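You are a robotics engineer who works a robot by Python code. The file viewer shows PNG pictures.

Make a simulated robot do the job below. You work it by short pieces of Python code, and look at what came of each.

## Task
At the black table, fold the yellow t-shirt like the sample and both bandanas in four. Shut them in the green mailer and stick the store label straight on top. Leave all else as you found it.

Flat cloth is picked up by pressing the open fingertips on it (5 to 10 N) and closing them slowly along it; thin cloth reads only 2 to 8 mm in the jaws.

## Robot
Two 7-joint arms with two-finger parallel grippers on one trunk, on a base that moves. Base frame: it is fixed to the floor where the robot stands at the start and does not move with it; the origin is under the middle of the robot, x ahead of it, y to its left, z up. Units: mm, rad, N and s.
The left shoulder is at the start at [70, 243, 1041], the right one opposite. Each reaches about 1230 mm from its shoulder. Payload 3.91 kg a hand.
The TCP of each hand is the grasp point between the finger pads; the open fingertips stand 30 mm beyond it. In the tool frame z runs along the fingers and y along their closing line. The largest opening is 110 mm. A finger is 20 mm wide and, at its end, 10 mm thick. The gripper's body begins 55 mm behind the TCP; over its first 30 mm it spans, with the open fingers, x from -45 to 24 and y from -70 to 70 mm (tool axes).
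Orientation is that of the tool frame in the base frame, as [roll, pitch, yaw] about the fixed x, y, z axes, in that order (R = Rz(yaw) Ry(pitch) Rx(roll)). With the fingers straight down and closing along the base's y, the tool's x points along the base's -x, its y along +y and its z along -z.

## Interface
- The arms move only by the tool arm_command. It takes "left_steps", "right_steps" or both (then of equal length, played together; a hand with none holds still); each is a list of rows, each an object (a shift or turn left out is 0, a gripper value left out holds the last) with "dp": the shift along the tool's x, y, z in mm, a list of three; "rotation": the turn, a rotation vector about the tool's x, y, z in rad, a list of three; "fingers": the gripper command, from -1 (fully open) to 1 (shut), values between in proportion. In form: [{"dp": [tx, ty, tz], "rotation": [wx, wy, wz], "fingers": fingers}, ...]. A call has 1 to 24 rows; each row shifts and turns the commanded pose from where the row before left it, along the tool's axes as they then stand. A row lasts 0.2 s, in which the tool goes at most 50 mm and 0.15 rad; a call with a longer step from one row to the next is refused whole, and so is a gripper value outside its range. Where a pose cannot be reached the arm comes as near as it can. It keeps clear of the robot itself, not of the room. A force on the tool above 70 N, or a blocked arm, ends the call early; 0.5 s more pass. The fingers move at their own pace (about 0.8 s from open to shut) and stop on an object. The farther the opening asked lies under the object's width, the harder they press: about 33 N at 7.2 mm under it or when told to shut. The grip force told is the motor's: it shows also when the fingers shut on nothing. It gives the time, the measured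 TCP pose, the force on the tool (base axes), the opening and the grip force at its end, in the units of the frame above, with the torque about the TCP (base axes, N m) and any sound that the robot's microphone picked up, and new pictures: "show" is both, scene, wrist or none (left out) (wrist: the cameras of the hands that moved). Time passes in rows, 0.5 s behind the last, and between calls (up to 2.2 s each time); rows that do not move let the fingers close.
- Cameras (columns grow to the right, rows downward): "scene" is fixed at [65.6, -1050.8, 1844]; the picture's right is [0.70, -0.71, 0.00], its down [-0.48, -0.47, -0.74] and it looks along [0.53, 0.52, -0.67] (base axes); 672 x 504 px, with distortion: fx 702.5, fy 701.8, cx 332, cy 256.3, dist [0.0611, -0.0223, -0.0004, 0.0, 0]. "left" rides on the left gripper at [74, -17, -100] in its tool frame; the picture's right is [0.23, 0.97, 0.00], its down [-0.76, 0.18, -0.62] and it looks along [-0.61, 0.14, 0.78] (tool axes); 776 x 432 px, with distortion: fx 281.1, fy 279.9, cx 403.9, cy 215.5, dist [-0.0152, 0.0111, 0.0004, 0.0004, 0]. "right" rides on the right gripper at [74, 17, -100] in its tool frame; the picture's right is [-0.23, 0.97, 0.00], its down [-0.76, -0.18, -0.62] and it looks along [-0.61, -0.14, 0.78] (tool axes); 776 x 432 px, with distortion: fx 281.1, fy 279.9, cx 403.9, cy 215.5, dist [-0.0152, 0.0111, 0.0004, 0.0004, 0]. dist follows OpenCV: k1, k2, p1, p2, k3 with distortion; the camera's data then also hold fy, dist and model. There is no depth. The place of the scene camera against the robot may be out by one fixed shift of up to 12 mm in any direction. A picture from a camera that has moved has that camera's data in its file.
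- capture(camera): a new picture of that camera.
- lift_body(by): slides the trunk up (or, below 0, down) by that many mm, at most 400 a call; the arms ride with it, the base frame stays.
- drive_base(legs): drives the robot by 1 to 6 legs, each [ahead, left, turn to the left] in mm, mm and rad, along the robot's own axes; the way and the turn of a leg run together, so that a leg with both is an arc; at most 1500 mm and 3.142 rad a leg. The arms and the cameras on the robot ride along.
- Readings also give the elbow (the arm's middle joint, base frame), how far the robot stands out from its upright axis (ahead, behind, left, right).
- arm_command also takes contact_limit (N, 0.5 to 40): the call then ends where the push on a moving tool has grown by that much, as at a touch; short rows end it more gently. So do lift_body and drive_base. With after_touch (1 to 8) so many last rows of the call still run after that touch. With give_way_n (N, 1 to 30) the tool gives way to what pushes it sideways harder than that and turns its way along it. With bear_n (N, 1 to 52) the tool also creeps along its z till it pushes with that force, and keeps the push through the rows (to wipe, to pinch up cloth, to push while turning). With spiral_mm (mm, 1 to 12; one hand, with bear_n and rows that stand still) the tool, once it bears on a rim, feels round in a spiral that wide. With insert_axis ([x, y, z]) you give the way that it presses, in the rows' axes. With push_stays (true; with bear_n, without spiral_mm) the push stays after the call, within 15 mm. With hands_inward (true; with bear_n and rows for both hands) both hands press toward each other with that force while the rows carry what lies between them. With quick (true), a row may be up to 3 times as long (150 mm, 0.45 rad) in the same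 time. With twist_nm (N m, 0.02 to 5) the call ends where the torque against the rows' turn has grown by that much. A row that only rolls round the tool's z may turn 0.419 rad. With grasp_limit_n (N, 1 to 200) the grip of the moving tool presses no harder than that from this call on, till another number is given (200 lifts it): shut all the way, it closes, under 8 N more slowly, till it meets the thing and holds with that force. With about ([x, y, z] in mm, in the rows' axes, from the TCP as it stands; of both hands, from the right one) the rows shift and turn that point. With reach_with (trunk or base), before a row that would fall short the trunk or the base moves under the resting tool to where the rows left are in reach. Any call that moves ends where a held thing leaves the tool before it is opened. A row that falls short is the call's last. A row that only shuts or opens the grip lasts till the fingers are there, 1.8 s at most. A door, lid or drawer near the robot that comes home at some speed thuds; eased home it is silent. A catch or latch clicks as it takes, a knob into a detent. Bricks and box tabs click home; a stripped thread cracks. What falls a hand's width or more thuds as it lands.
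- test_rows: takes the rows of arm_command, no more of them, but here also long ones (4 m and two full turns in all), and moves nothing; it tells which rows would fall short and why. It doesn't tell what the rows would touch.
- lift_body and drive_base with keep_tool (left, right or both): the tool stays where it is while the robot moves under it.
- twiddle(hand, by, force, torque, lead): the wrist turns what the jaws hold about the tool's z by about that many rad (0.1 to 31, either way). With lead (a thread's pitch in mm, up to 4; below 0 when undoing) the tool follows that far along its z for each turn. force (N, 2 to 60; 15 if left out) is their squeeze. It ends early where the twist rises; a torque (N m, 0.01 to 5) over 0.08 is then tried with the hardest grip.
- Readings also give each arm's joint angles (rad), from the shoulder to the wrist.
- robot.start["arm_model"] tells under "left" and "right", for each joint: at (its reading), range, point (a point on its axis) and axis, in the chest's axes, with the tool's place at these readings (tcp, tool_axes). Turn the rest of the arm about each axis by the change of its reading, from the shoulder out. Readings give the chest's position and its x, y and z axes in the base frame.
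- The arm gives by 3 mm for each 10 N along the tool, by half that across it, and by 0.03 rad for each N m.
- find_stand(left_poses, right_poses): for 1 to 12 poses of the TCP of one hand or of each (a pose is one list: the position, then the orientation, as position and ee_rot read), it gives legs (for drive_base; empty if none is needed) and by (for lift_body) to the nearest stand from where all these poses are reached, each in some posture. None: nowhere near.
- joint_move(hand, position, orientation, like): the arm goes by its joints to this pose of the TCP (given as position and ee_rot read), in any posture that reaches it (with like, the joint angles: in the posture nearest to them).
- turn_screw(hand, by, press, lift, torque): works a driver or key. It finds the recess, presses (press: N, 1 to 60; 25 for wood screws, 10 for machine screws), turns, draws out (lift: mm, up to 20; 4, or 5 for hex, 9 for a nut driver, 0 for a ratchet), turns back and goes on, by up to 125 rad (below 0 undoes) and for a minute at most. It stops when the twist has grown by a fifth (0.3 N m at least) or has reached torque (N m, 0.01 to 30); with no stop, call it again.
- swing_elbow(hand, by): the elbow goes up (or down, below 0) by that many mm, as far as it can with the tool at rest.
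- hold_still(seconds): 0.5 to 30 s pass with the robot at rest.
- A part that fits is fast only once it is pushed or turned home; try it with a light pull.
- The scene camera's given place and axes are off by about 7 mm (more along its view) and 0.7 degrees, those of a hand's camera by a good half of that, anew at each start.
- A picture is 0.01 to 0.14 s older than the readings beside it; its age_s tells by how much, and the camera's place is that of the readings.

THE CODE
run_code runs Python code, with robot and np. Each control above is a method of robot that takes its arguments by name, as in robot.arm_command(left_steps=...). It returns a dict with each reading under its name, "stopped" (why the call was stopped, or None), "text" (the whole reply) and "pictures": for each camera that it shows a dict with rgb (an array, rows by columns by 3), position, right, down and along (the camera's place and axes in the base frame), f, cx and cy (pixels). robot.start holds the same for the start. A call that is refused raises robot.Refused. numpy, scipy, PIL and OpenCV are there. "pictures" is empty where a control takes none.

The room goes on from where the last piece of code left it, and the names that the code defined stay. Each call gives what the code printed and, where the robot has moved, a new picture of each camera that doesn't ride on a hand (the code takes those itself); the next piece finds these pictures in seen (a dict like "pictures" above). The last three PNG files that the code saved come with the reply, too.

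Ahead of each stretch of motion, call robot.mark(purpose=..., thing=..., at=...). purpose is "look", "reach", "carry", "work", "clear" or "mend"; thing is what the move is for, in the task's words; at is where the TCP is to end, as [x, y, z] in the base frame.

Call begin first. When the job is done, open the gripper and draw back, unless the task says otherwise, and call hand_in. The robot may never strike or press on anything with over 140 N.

Request:
begin()

```text
The code runs in /workdir/runs/start0.
clock: 0.0
left_position: [735.4, 80.0, 1012.4]
left_ee_rot: [-3.142, -0.002, 3.142]
left_force: [0.0, 0.0, 0.0]
left_ft_torque: [0.0, 0.0, 0.0]
left_finger_gap: 110.0
left_grasp_force: 0.1
left_joint angles: [1.794, 0.632, -1.539, 1.824, 1.782, -1.679, 1.206]
left_elbow: [516.0, 532.0, 1144.0]
right_position: [473.8, -498.0, 1020.7]
right_ee_rot: [3.142, -0.002, 3.14]
right_force: [0.0, 0.0, 0.0]
right_ft_torque: [0.0, 0.0, 0.0]
right_finger_gap: 110.0
right_grasp_force: 0.0
right_joint angles: [0.36, 1.976, -0.176, 2.285, 1.986, -1.473, 0.586]
right_elbow: [31.0, -742.0, 1248.0]
trunk travel left (down, up): [-486.0, 454.0]
robot x, y, heading: [-0.1, 2.5, 0.002]
stands out: [790.0, 270.0, 610.0, 840.0]
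chest position: [7.4, -2.5, 1040.5]
chest axes: [[1.0, 0.0002, -0.0071], [-0.0002, 1.0, 0.0024], [0.0071, -0.0024, 1.0]]
at 0 s; pictures: scene
```

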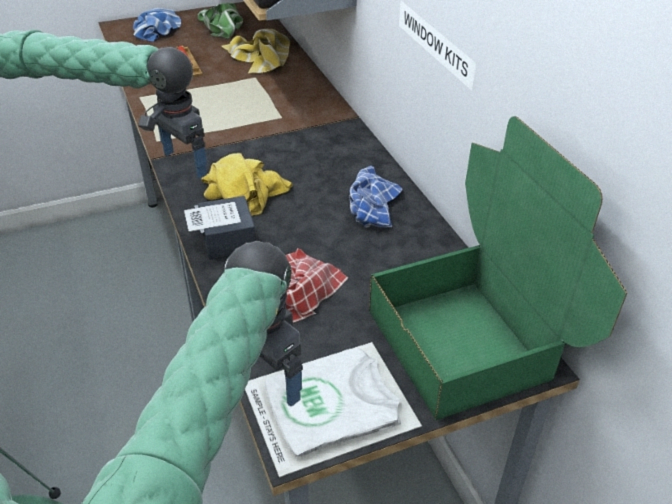

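```python
from PIL import Image
import cv2, json
print({k:(v if k not in('pictures',) else list(v)) for k,v in robot.start.items()})
P={}
for c in ['scene','left','right']:
    r=robot.capture(camera=c)
    print(r.keys())
    p=r['pictures'][c]; P[c]=p
    print({k:v for k,v in p.items() if k!='rgb'})
    im=Image.fromarray(p['rgb']); im=im.resize((im.width*2,im.height*2),Image.LANCZOS); im.save(f'{c}.png')
```

```text
{'stopped': None, 'text': 'clock: 0.0\nleft_position: [735.4, 80.0, 1012.4]\nleft_ee_rot: [-3.142, -0.002, 3.142]\nleft_force: [0.0, 0.0, 0.0]\nleft_ft_torque: [0.0, 0.0, 0.0]\nleft_finger_gap: 110.0\nleft_grasp_force: 0.1\nleft_joint angles: [1.794, 0.632, -1.539, 1.824, 1.782, -1.679, 1.206]\nleft_elbow: [516.0, 532.0, 1144.0]\nright_position: [473.8, -498.0, 1020.7]\nright_ee_rot: [3.142, -0.002, 3.14]\nright_force: [0.0, 0.0, 0.0]\nright_ft_torque: [0.0, 0.0, 0.0]\nright_finger_gap: 110.0\nright_grasp_force: 0.0\nright_joint angles: [0.36, 1.976, -0.176, 2.285, 1.986, -1.473, 0.586]\nright_elbow: [31.0, -742.0, 1248.0]\ntrunk travel left (down, up): [-486.0, 454.0]\nrobot x, y, heading: [-0.1, 2.5, 0.002]\nstands out: [790.0, 270.0, 610.0, 840.0]\nchest position: [7.4, -2.5, 1040.5]\nchest axes: [[1.0, 0.0002, -0.0071], [-0.0002, 1.0, 0.0024], [0.0071, -0.0024, 1.0]]', 'clock': 0.0, 'left_position': [735.4, 80.0, 1012.4], 'left_ee_rot': [-3.142, -0.002, 3.142], 'left_force': [0.0, 0.0, 0.0], 'left_ft_torque': [0.0, 0.0, 0.0], 'left_finger_gap': 110.0, 'left_grasp_force': 0.1, 'left_joint angles': [1.794, 0.632, -1.539, 1.824, 1.782, -1.679, 1.206], 'left_elbow': [516.0, 532.0, 1144.0], 'right_position': [473.8, -498.0, 1020.7], 'right_ee_rot': [3.142, -0.002, 3.14], 'right_force': [0.0, 0.0, 0.0], 'right_ft_torque': [0.0, 0.0, 0.0], 'right_finger_gap':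 110.0, 'right_grasp_force': 0.0, 'right_joint angles': [0.36, 1.976, -0.176, 2.285, 1.986, -1.473, 0.586], 'right_elbow': [31.0, -742.0, 1248.0], 'trunk travel left (down, up)': [-486.0, 454.0], 'robot x, y, heading': [-0.1, 2.5, 0.002], 'stands out': [790.0, 270.0, 610.0, 840.0], 'chest position': [7.4, -2.5, 1040.5], 'chest axes': [[1.0, 0.0002, -0.0071], [-0.0002, 1.0, 0.0024], [0.0071, -0.0024, 1.0]], 'pictures': ['scene', 'right', 'left'], 'arm_model': {'left': {'at': [1.79455, 0.63251, -1.53886, 1.82317, 1.7825, -1.67936, 1.20532], 'range': [[-1.15192, 2.96706], [-0.40143, 2.56563], [-2.56563, 2.56563], [0.03491, 2.51327], [-2.86234, 2.86234], [-2.00713, 2.00713], [-3.00197, 3.00197]], 'point': [[62.6, 158.4, 0.8], [62.6, 245.0, 0.6], [190.0, 341.0, 30.3], [508.3, 535.0, 105.8], [598.3, 400.6, 132.7], [718.4, 85.6, 172.5], [719.1, 85.3, 117.5]], 'axis': [[0.0, -1.0, 0.0024], [-0.2288, 0.0024, 0.9735], [-0.7852, -0.5916, -0.1831], [0.247, -0.0281, -0.9686], [-0.3537, 0.928, -0.1171], [-0.9339, -0.3573, -0.0108], [-0.0133, 0.0044, 0.9999]], 'slides': [False, False, False, False, False, False, False], 'tcp': [720.9, 84.7, -17.5], 'tool_axes': [[-0.9999, 0.0001, -0.0133], [0.0002, 1.0, -0.0044], [0.0133, -0.0044, -0.9999]]}, 'right': {'at': [0.35989, 1.97624, -0.17698, 2.28533, 1.98653, -1.47358, 0.5873], 'range': [[-1.15192, 2.96706], [-0.40143, 2.56563], [-2.56563, 2.56563], [0.03491, 2.51327], [-2.86234, 2.86234], [-2.00713, 2.00713], [-3.00197, 3.00197]], 'point': [[62.6, -153.3, 1.5], [62.6, -240.0, 1.8], [39.6, -388.9, 61.9], [22.3, -739.0, 209.6], [174.8, -678.7, 210.5], [456.8, -492.1, 180.0], [457.4, -492.4, 125.0]], 'axis': [[0.0, -1.0, 0.0024], [-0.9334, -0.0009, -0.3588], [-0.1415, -0.918, 0.3704], [-0.1601, 0.3905, 0.9066], [0.8307, 0.5495, -0.09], [0.5525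, -0.8334, 0.0111], [0.0121, -0.0053, -0.9999]], 'slides': [False, False, False, False, False, False, False], 'tcp': [459.1, -493.1, -10.0], 'tool_axes': [[-0.9999, 0.0018, -0.0122], [0.0019, 1.0, -0.0052], [0.0121, -0.0053, -0.9999]]}}}
dict_keys(['stopped', 'text', 'taken', 'pictures'])
{'position': array([   65.6, -1050.8,  1844. ]), 'right': array([ 0.7037, -0.7105,  0.    ]), 'down': array([-0.4764, -0.4719, -0.7418]), 'along': array([ 0.527 ,  0.5221, -0.6706]), 'f': 702.5, 'cx': 332.0, 'cy': 256.3, 'fy': 701.8, 'dist': array([ 0.0611, -0.0223, -0.0004,  0.    ,  0.    ]), 'model': 'radial', 'age_s': 0.107}
dict_keys(['stopped', 'text', 'taken', 'pictures'])
{'position': array([ 661.8,   62.6, 1112.7]), 'right': array([-2.267e-01,  9.739e-01,  7.000e-04]), 'down': array([0.7612, 0.1767, 0.6239]), 'along': array([ 0.6076,  0.142 , -0.7814]), 'f': 281.1, 'cx': 403.9, 'cy': 215.5, 'fy': 279.9, 'dist': array([-0.0152,  0.0111,  0.0004,  0.0004,  0.    ]), 'model': 'radial', 'age_s': 0.042}
dict_keys(['stopped', 'text', 'taken', 'pictures'])
{'position': array([ 400.5, -480.9, 1122. ]), 'right': array([ 2.296e-01,  9.733e-01, -1.000e-04]), 'down': array([ 0.7614, -0.1796,  0.6229]), 'along': array([ 0.6062, -0.1431, -0.7823]), 'f': 281.1, 'cx': 403.9, 'cy': 215.5, 'fy': 279.9, 'dist': array([-0.0152,  0.0111,  0.0004,  0.0004,  0.    ]), 'model': 'radial', 'age_s': 0.035}
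at 0 s; pictures: scene.png, left.png, right.png
```

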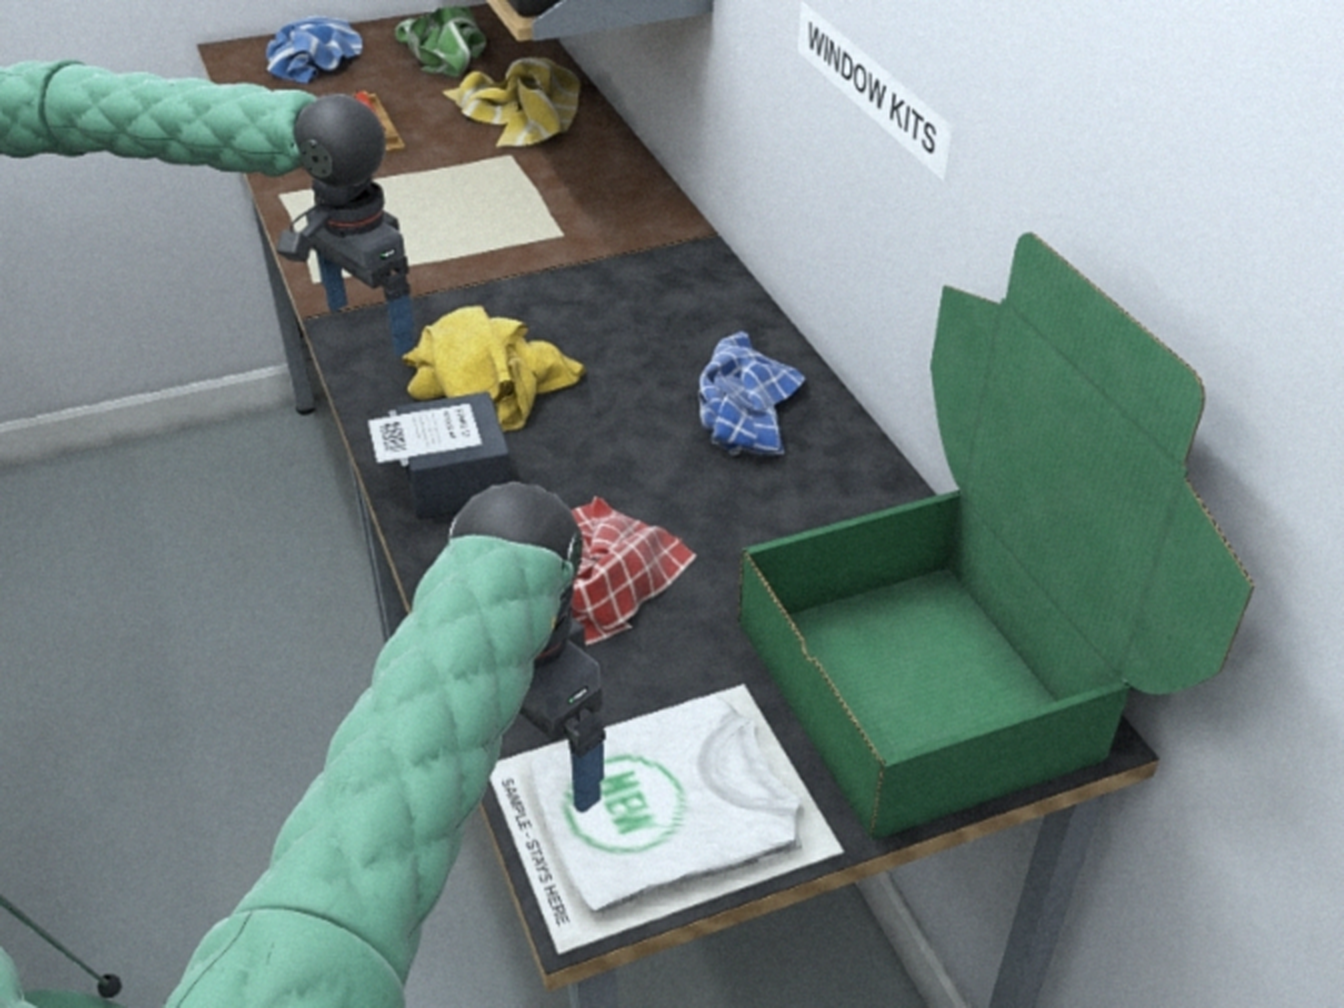

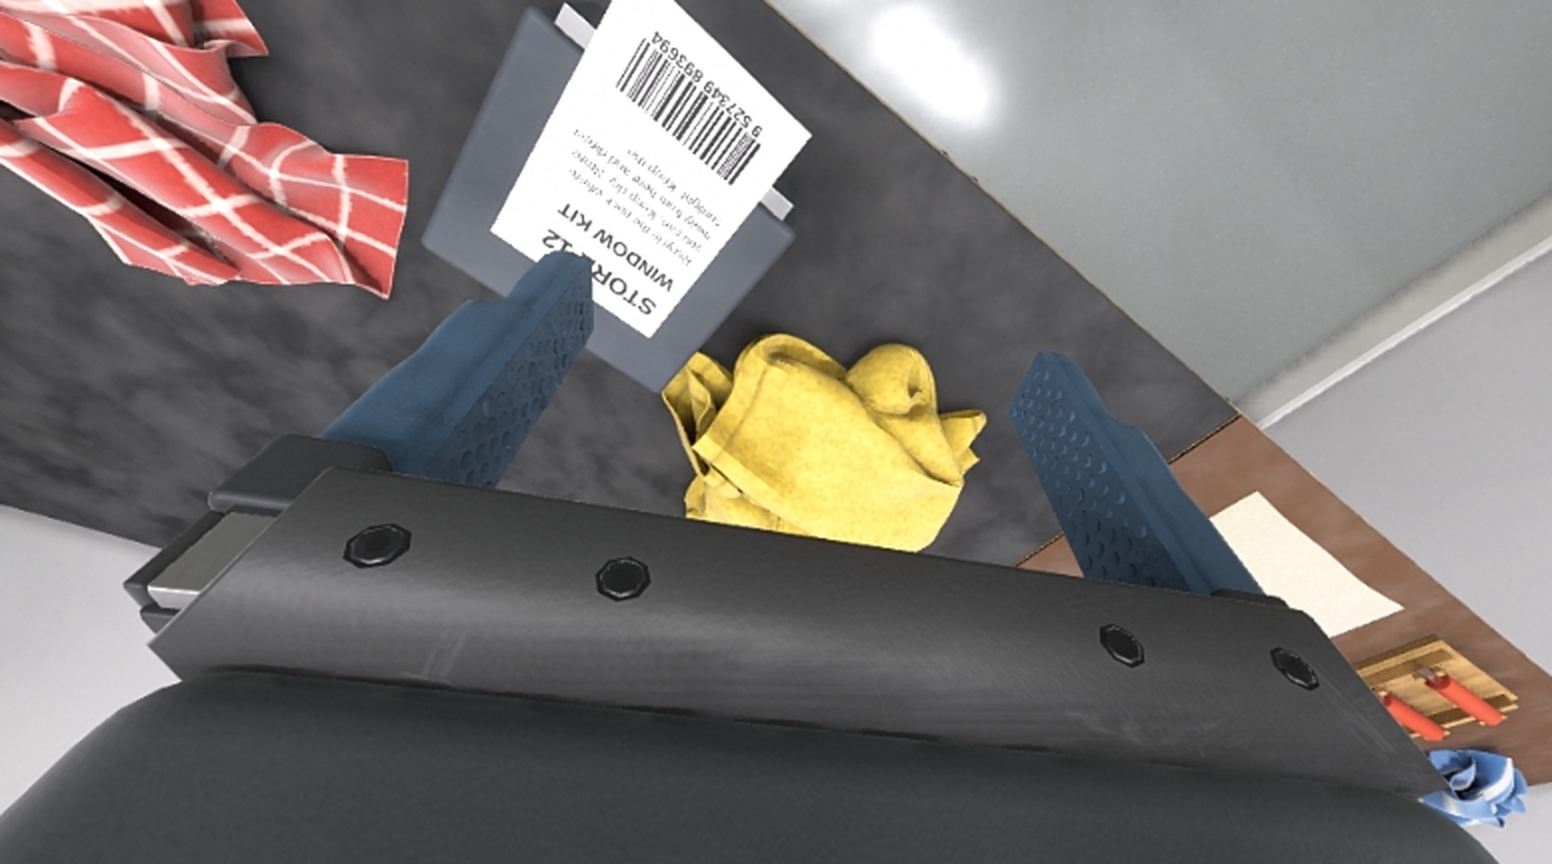

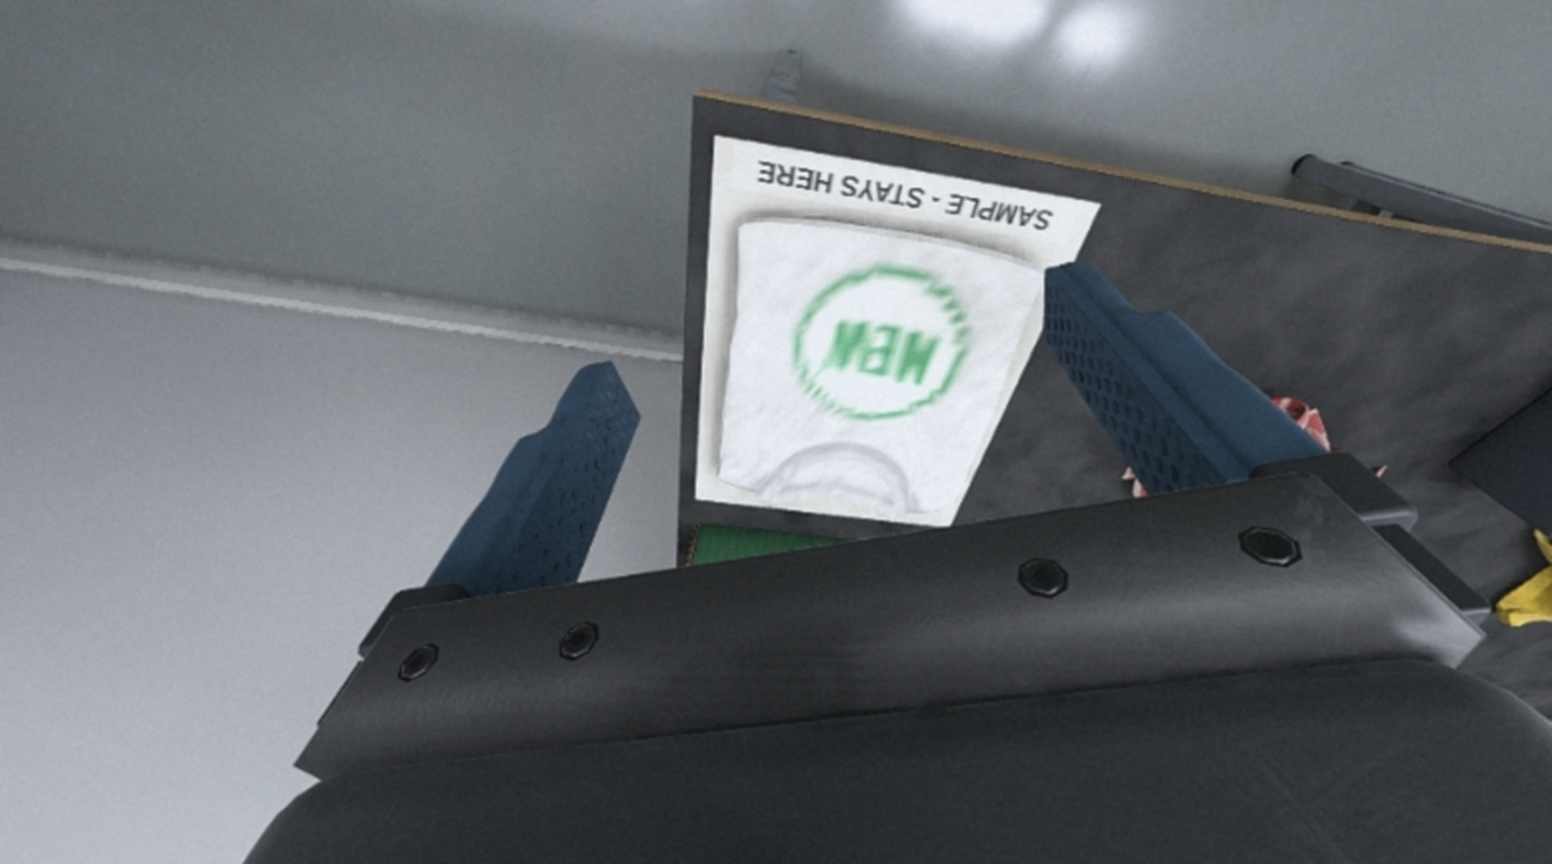

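```python
from scipy.spatial.transform import Rotation as Rot
def Kmat(p): return np.array([[p['f'],0,p['cx']],[0,p.get('fy',p['f']),p['cy']],[0,0,1.]])
def Rc(p):
    M=np.array([p['right'],p['down'],p['along']],float)
    U,_,V=np.linalg.svd(M); return U@V
def ray(p,uv):
    n=cv2.undistortPoints(np.array(uv,float).reshape(-1,1,2),Kmat(p),np.array(p['dist'],float)).reshape(-1,2)
    d=np.c_[n,np.ones(len(n))]@Rc(p)
    d/=np.linalg.norm(d,axis=1)[:,None]
    return d[0] if np.ndim(uv)==1 else d
def onz(p,uv,z):
    d=ray(p,uv); o=np.array(p['position'],float)
    t=(z-o[2])/d[...,2]
    return o+d*np.asarray(t)[...,None]
def proj(p,X):
    X=np.array(X,float); sh=X.shape
    c=(X.reshape(-1,3)-np.array(p['position']))@Rc(p).T
    x=c[:,0]/c[:,2]; y=c[:,1]/c[:,2]
    k1,k2,p1,p2,k3=p['dist']; r2=x*x+y*y
    f=1+k1*r2+k2*r2*r2+k3*r2**3
    xd=x*f+2*p1*x*y+p2*(r2+2*x*x); yd=y*f+p1*(r2+2*y*y)+2*p2*x*y
    uv=np.c_[p['f']*xd+p['cx'],p.get('fy',p['f'])*yd+p['cy']]
    uv[(c[:,2]<=0)|(r2>4)]=-1e4
    return uv.reshape(sh[:-1]+(2,))
def tri(*obs):
    A=np.zeros((3,3));b=np.zeros(3);L=[]
    for p,uv in obs:
        d=ray(p,uv);o=np.array(p['position'],float);M=np.eye(3)-np.outer(d,d);A+=M;b+=M@o;L.append((M,o))
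    X=np.linalg.solve(A,b)
    return X.round(1),[round(float(np.linalg.norm(M@(X-o))),1) for M,o in L]
def crop(p,box,s,name):
    im=Image.fromarray(p['rgb']).crop(box); im=im.resize((im.width*s,im.height*s),Image.BICUBIC); im.save(name); return im
S,L,R=P['scene'],P['left'],P['right']
h=lambda a,b:(a/2-.25,b/2-.25)
print('sheet near right',tri((S,h(558,952)),(R,h(714,136))))
print('sheet far right',tri((S,h(843,853)),(R,h(696,499))))
print('sheet far left',tri((S,h(745,685)),(R,h(950,527))))
print('table corner',tri((S,h(547,975)),(R,h(696,95))))
print('table corner L',tri((S,h(303,318)),(L,h(1238,415))))
print('label',tri((S,h(369,421)),(L,h(812,135))))
print('label',tri((S,h(470,403)),(L,h(651,338))))
print('label',tri((S,h(482,443)),(L,h(491,230))))
print('paper',tri((S,h(279,195)),(L,h(1404,609))))
```

```text
sheet near right (array([ 450.1, -545.5,  781.9]), [0.5, 0.5])
sheet far right (array([ 697.9, -650.8,  787.8]), [8.4, 8.4])
sheet far left (array([ 783.6, -451.7,  784.7]), [10.4, 10.4])
table corner (array([ 431.3, -550.4,  773.7]), [0.8, 0.8])
table corner L (array([863.9, 465.7, 735.4]), [14.7, 14.7])
label (array([715.5,  72.9, 849.5]), [6.6, 6.6])
label (array([822.9,  15. , 850.6]), [0.2, 0.2])
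label (array([779.7, -58.1, 857.4]), [1.1, 1.1])
paper (array([836.8, 398.2, 954.9]), [8.5, 8.5])
at 0 s; pictures: none, as the robot has not moved
```

```python
def ortho(p,z,xr,yr,res=1.0,name=None,grid=100,fr=None):
    # picture: up = +x, left = +y ; fr=(origin,angle) optional frame
    xs=np.arange(xr[1],xr[0],-res); ys=np.arange(yr[1],yr[0],-res)
    X,Y=np.meshgrid(xs,ys,indexing='ij')
    if fr is not None:
        o,a=fr; X,Y=o[0]+np.cos(a)*X-np.sin(a)*Y,o[1]+np.sin(a)*X+np.cos(a)*Y
    uv=proj(p,np.stack([X,Y,np.full_like(X,z)],-1)).astype(np.float32)
    im=cv2.remap(np.ascontiguousarray(p['rgb']),uv[...,0],uv[...,1],cv2.INTER_CUBIC)
    if grid:
        ov=im.copy()
        for x in range(int(np.ceil(xr[0]/grid))*grid,int(xr[1]),grid):
            r=int((xr[1]-x)/res); cv2.line(ov,(0,r),(im.shape[1],r),(0,255,255),1)
        for y in range(int(np.ceil(yr[0]/grid))*grid,int(yr[1]),grid):
            c=int((yr[1]-y)/res); cv2.line(ov,(c,0),(c,im.shape[0]),(0,255,255),1)
        im=cv2.addWeighted(im,.75,ov,.25,0)
        for x in range(int(np.ceil(xr[0]/grid))*grid,int(xr[1]),grid):
            cv2.putText(im,str(x),(2,int((xr[1]-x)/res)-2),0,.45,(255,60,255),1)
        for y in range(int(np.ceil(yr[0]/grid))*grid,int(yr[1]),grid):
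            cv2.putText(im,str(y),(int((yr[1]-y)/res)+2,12),0,.45,(255,60,255),1)
    if name: Image.fromarray(im).save(name)
    return im
_=ortho(S,770,(350,1500),(-900,700),1.2,'o_s.png')
_=ortho(L,770,(350,1500),(-900,700),1.2,'o_l.png')
_=ortho(R,770,(350,1500),(-900,700),1.2,'o_r.png')
```

```text
at 0 s; pictures: o_s.png, o_l.png, o_r.png
```

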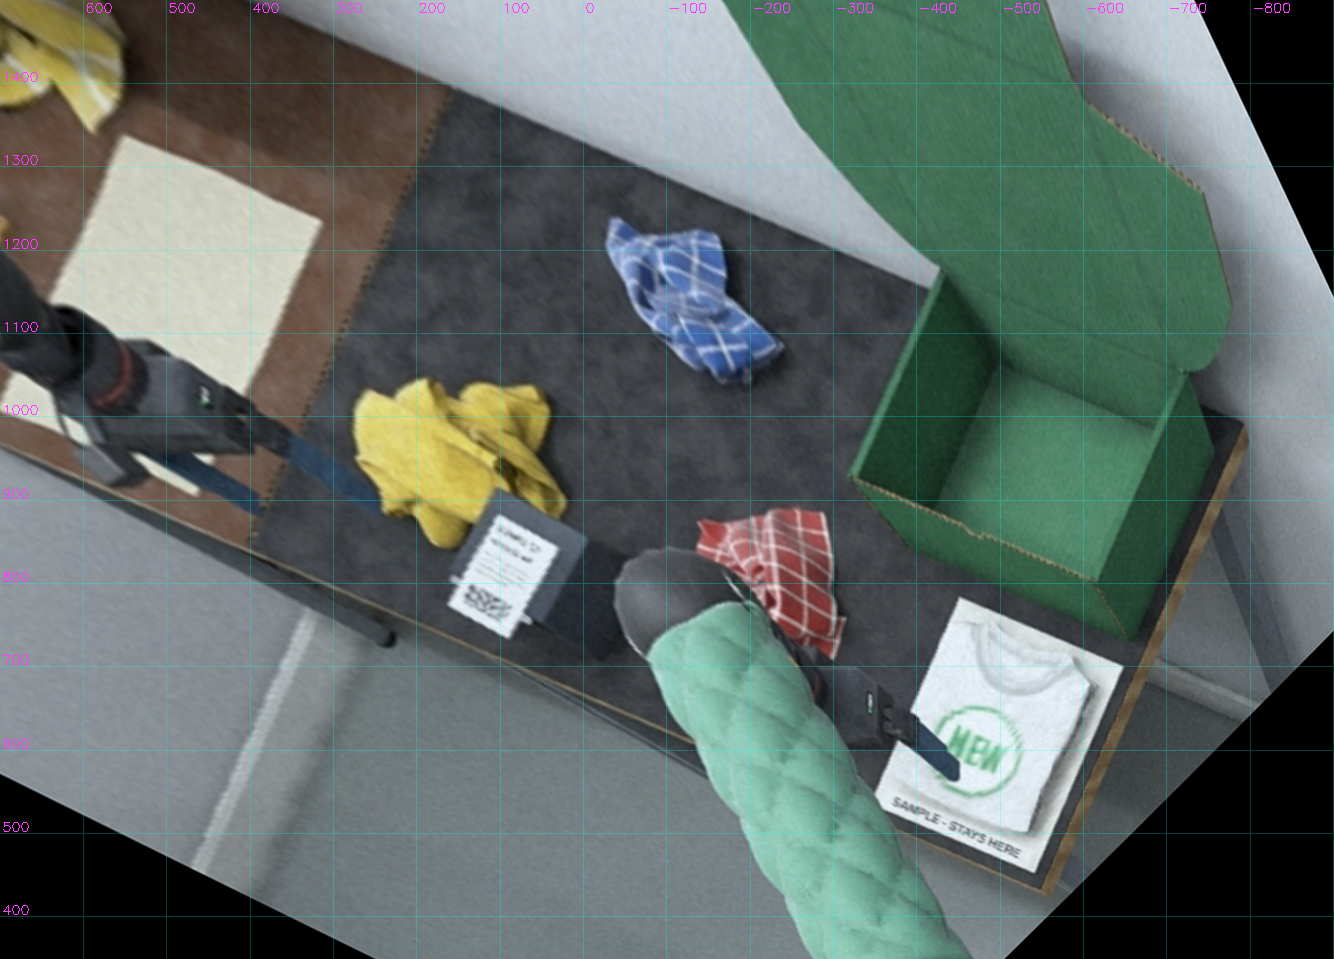

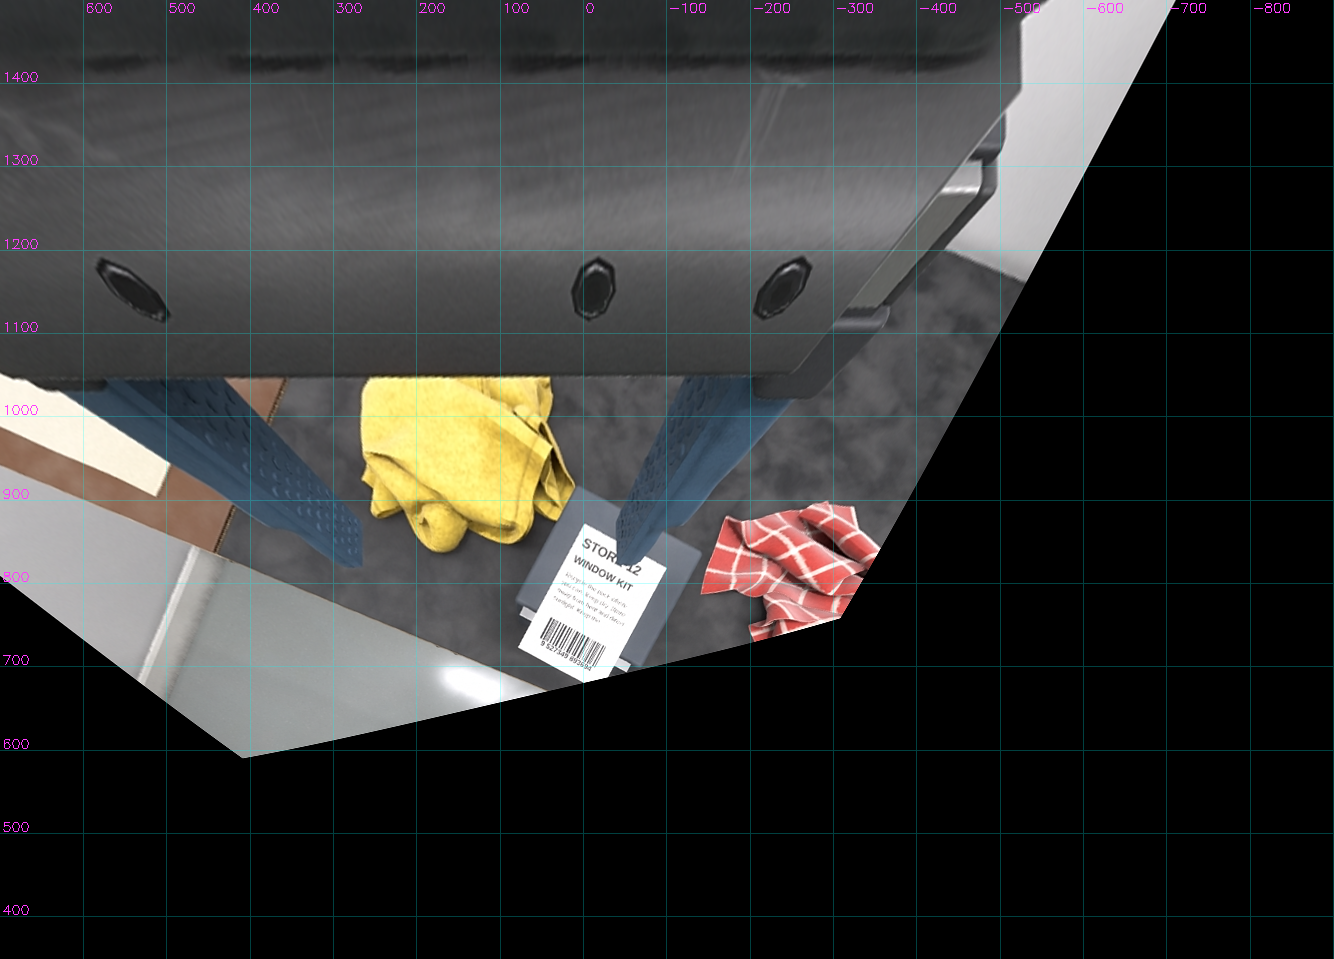

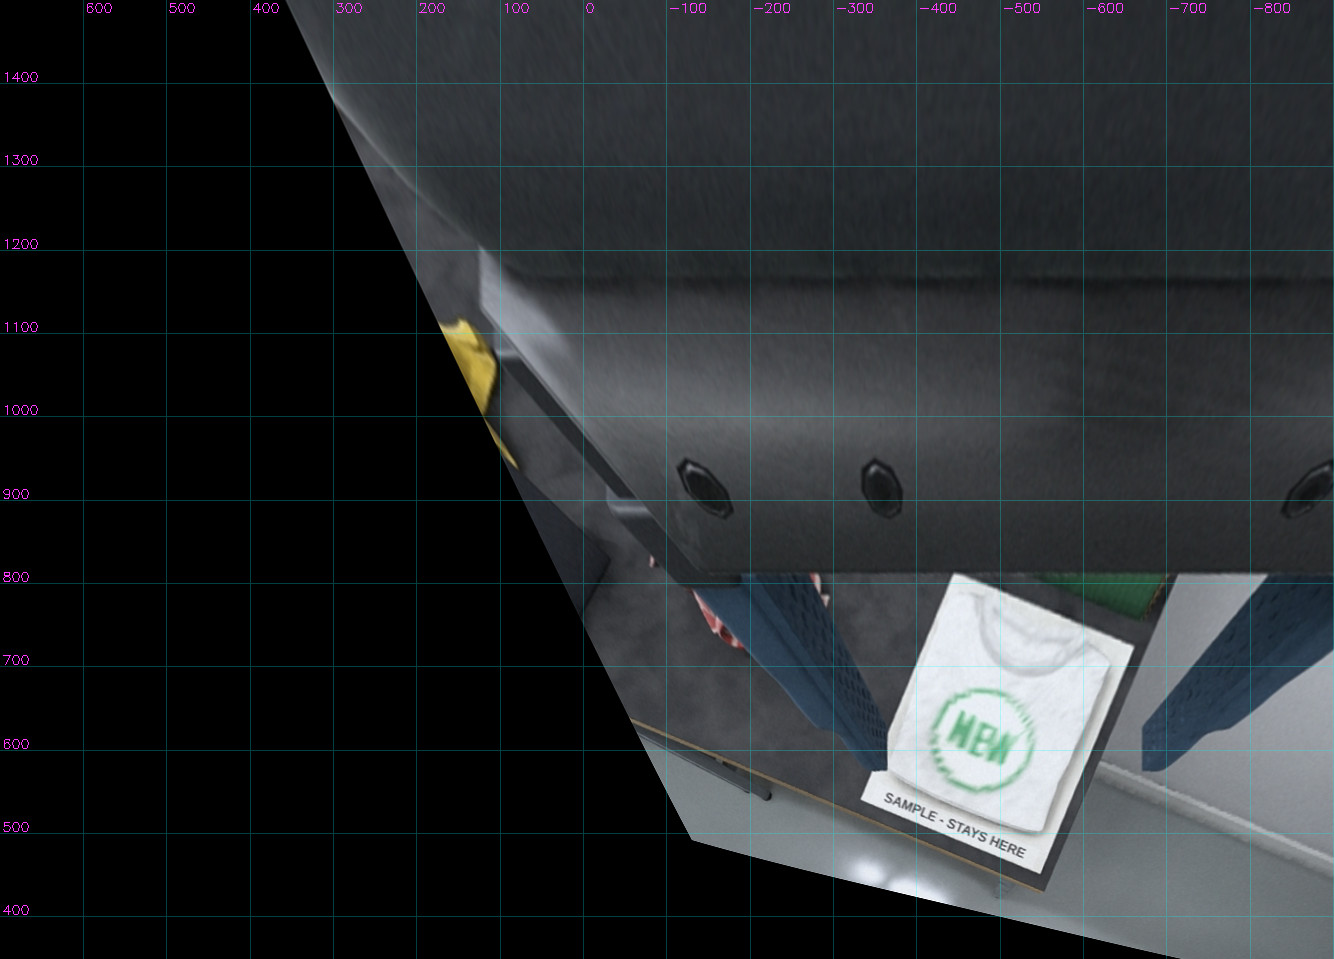

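```python
import time,datetime
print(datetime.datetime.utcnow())
def cap(c,n=4):
    ps=[robot.capture(camera=c)['pictures'][c] for _ in range(n)]
    p=dict(ps[-1]); p['rgb']=np.mean([q['rgb'].astype(float) for q in ps],0).round().astype(np.uint8)
    p['same']=float(np.abs(ps[0]['rgb'].astype(float)-ps[-1]['rgb']).mean()); p['cam']=c
    return p
S0=cap('scene',8); L0=cap('left',3); R0=cap('right',3)
print(S0['same'],L0['same'])
crop(S0,(170,130,420,330),5,'a.png'); crop(S0,(350,100,650,440),4,'b.png'); crop(L0,(310,150,510,290),7,'c.png')
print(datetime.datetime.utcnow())
```

```text
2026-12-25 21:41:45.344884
2.448403840702948 4.878663134784269
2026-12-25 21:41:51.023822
at 0 s; pictures: a.png, b.png, c.png
```

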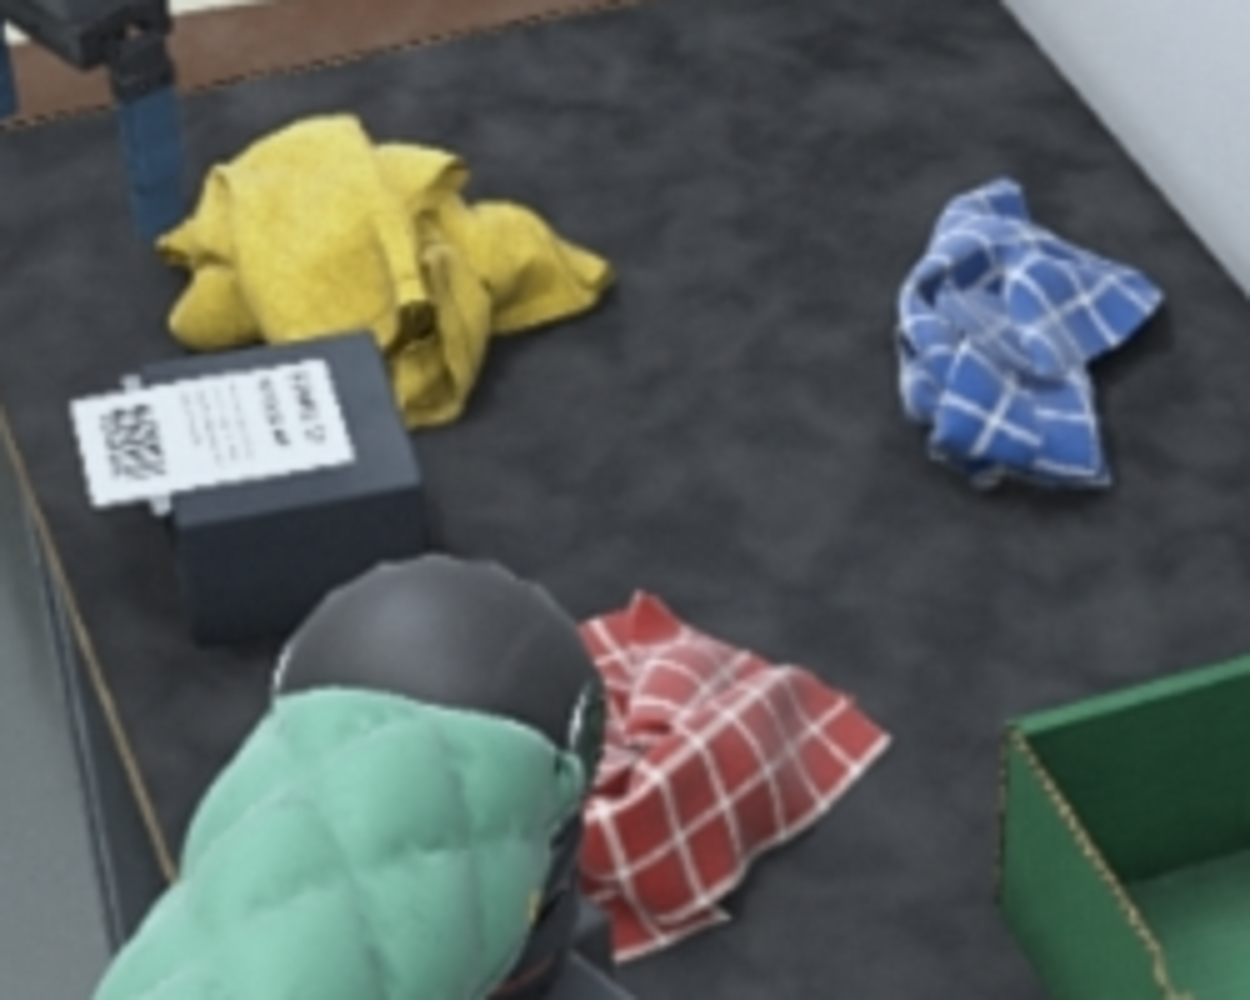

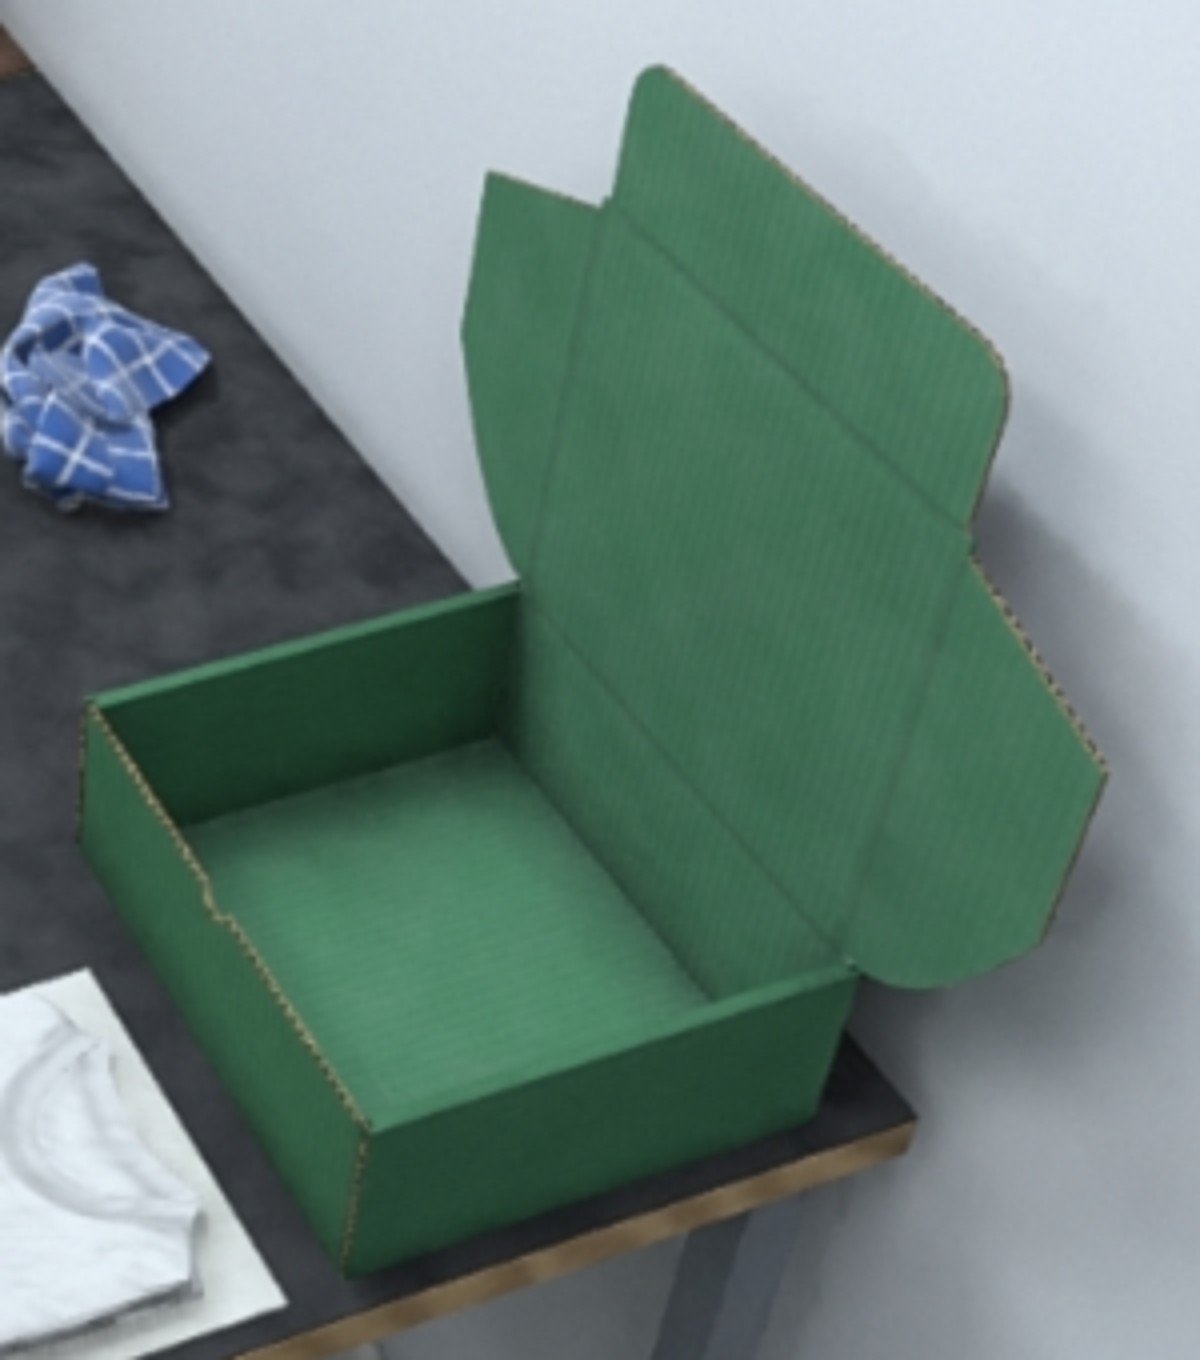

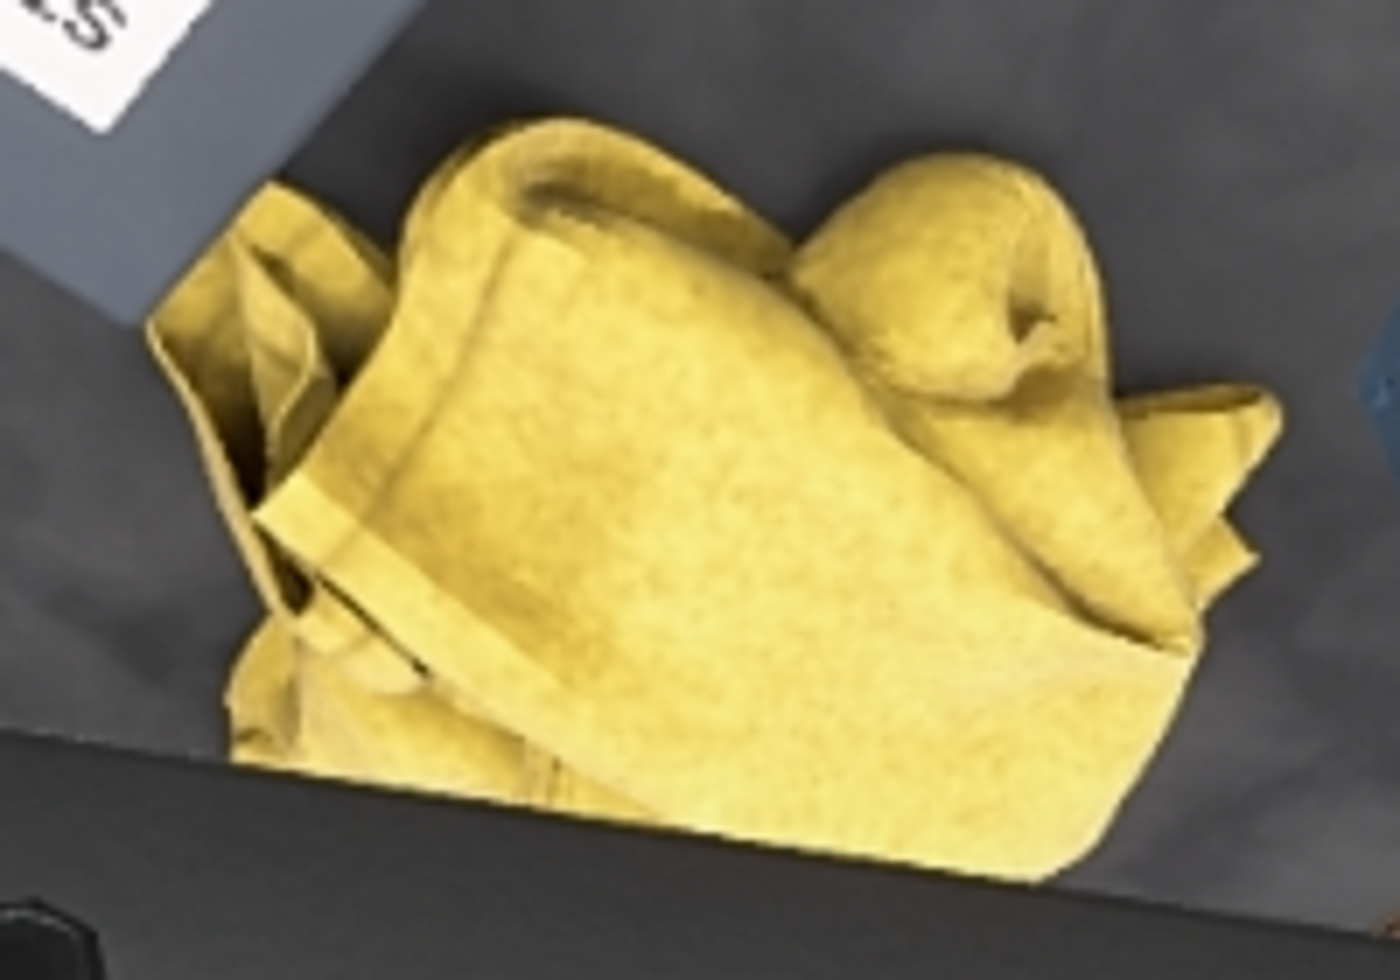

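```python
th=-0.41
d=np.array([281.,183.]); c,s=np.cos(-th/2),np.sin(-th/2)
leg=np.array([c*d[0]-s*d[1],s*d[0]+c*d[1]])/(np.sin(th/2)/(th/2))
print(leg)
robot.mark(purpose='reach',thing='black table with the cloths',at=[987,-35,1012])
r=robot.drive_base(legs=[[float(leg[0]),float(leg[1]),th]])
print(r['text']); last=r
S1=cap('scene',6); L1=cap('left',3); R1=cap('right',3)
def big(p,name,s=2,rot=False):
    im=Image.fromarray(p['rgb']); im=im.resize((im.width*s,im.height*s),Image.LANCZOS); im.save(name)
big(L1,'l.png');big(R1,'r.png');big(S1,'s.png')
```

```text
[239.53758569 238.03426399]
clock: 2.6
left_position: [985.7, -37.3, 1013.4]
left_ee_rot: [3.138, 0.0, 2.73]
left_force: [-0.6, -0.1, 0.6]
left_ft_torque: [-0.01, -0.07, 0.0]
left_finger_gap: 110.0
left_grasp_force: 0.1
left_joint angles: [1.796, 0.632, -1.539, 1.826, 1.784, -1.681, 1.208]
left_elbow: [968.0, 465.0, 1145.0]
right_position: [514.9, -462.6, 1020.5]
right_ee_rot: [3.14, -0.002, 2.728]
right_force: [-0.3, 0.2, 0.0]
right_ft_torque: [-0.04, -0.04, 0.0]
right_finger_gap: 110.0
right_grasp_force: 0.0
right_joint angles: [0.367, 1.976, -0.183, 2.285, 1.986, -1.475, 0.585]
right_elbow: [12.1, -508.0, 1247.0]
trunk travel left (down, up): [-486.0, 454.0]
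robot x, y, heading: [277.1, 186.5, -0.412]
stands out: [790.0, 270.0, 610.0, 840.0]
chest position: [286.7, 178.7, 1040.5]
chest axes: [[0.9164, -0.4002, -0.0066], [0.4002, 0.9164, 0.0032], [0.0048, -0.0056, 1.0]]
at 3 s; pictures: scene, l.png, r.png, s.png
```

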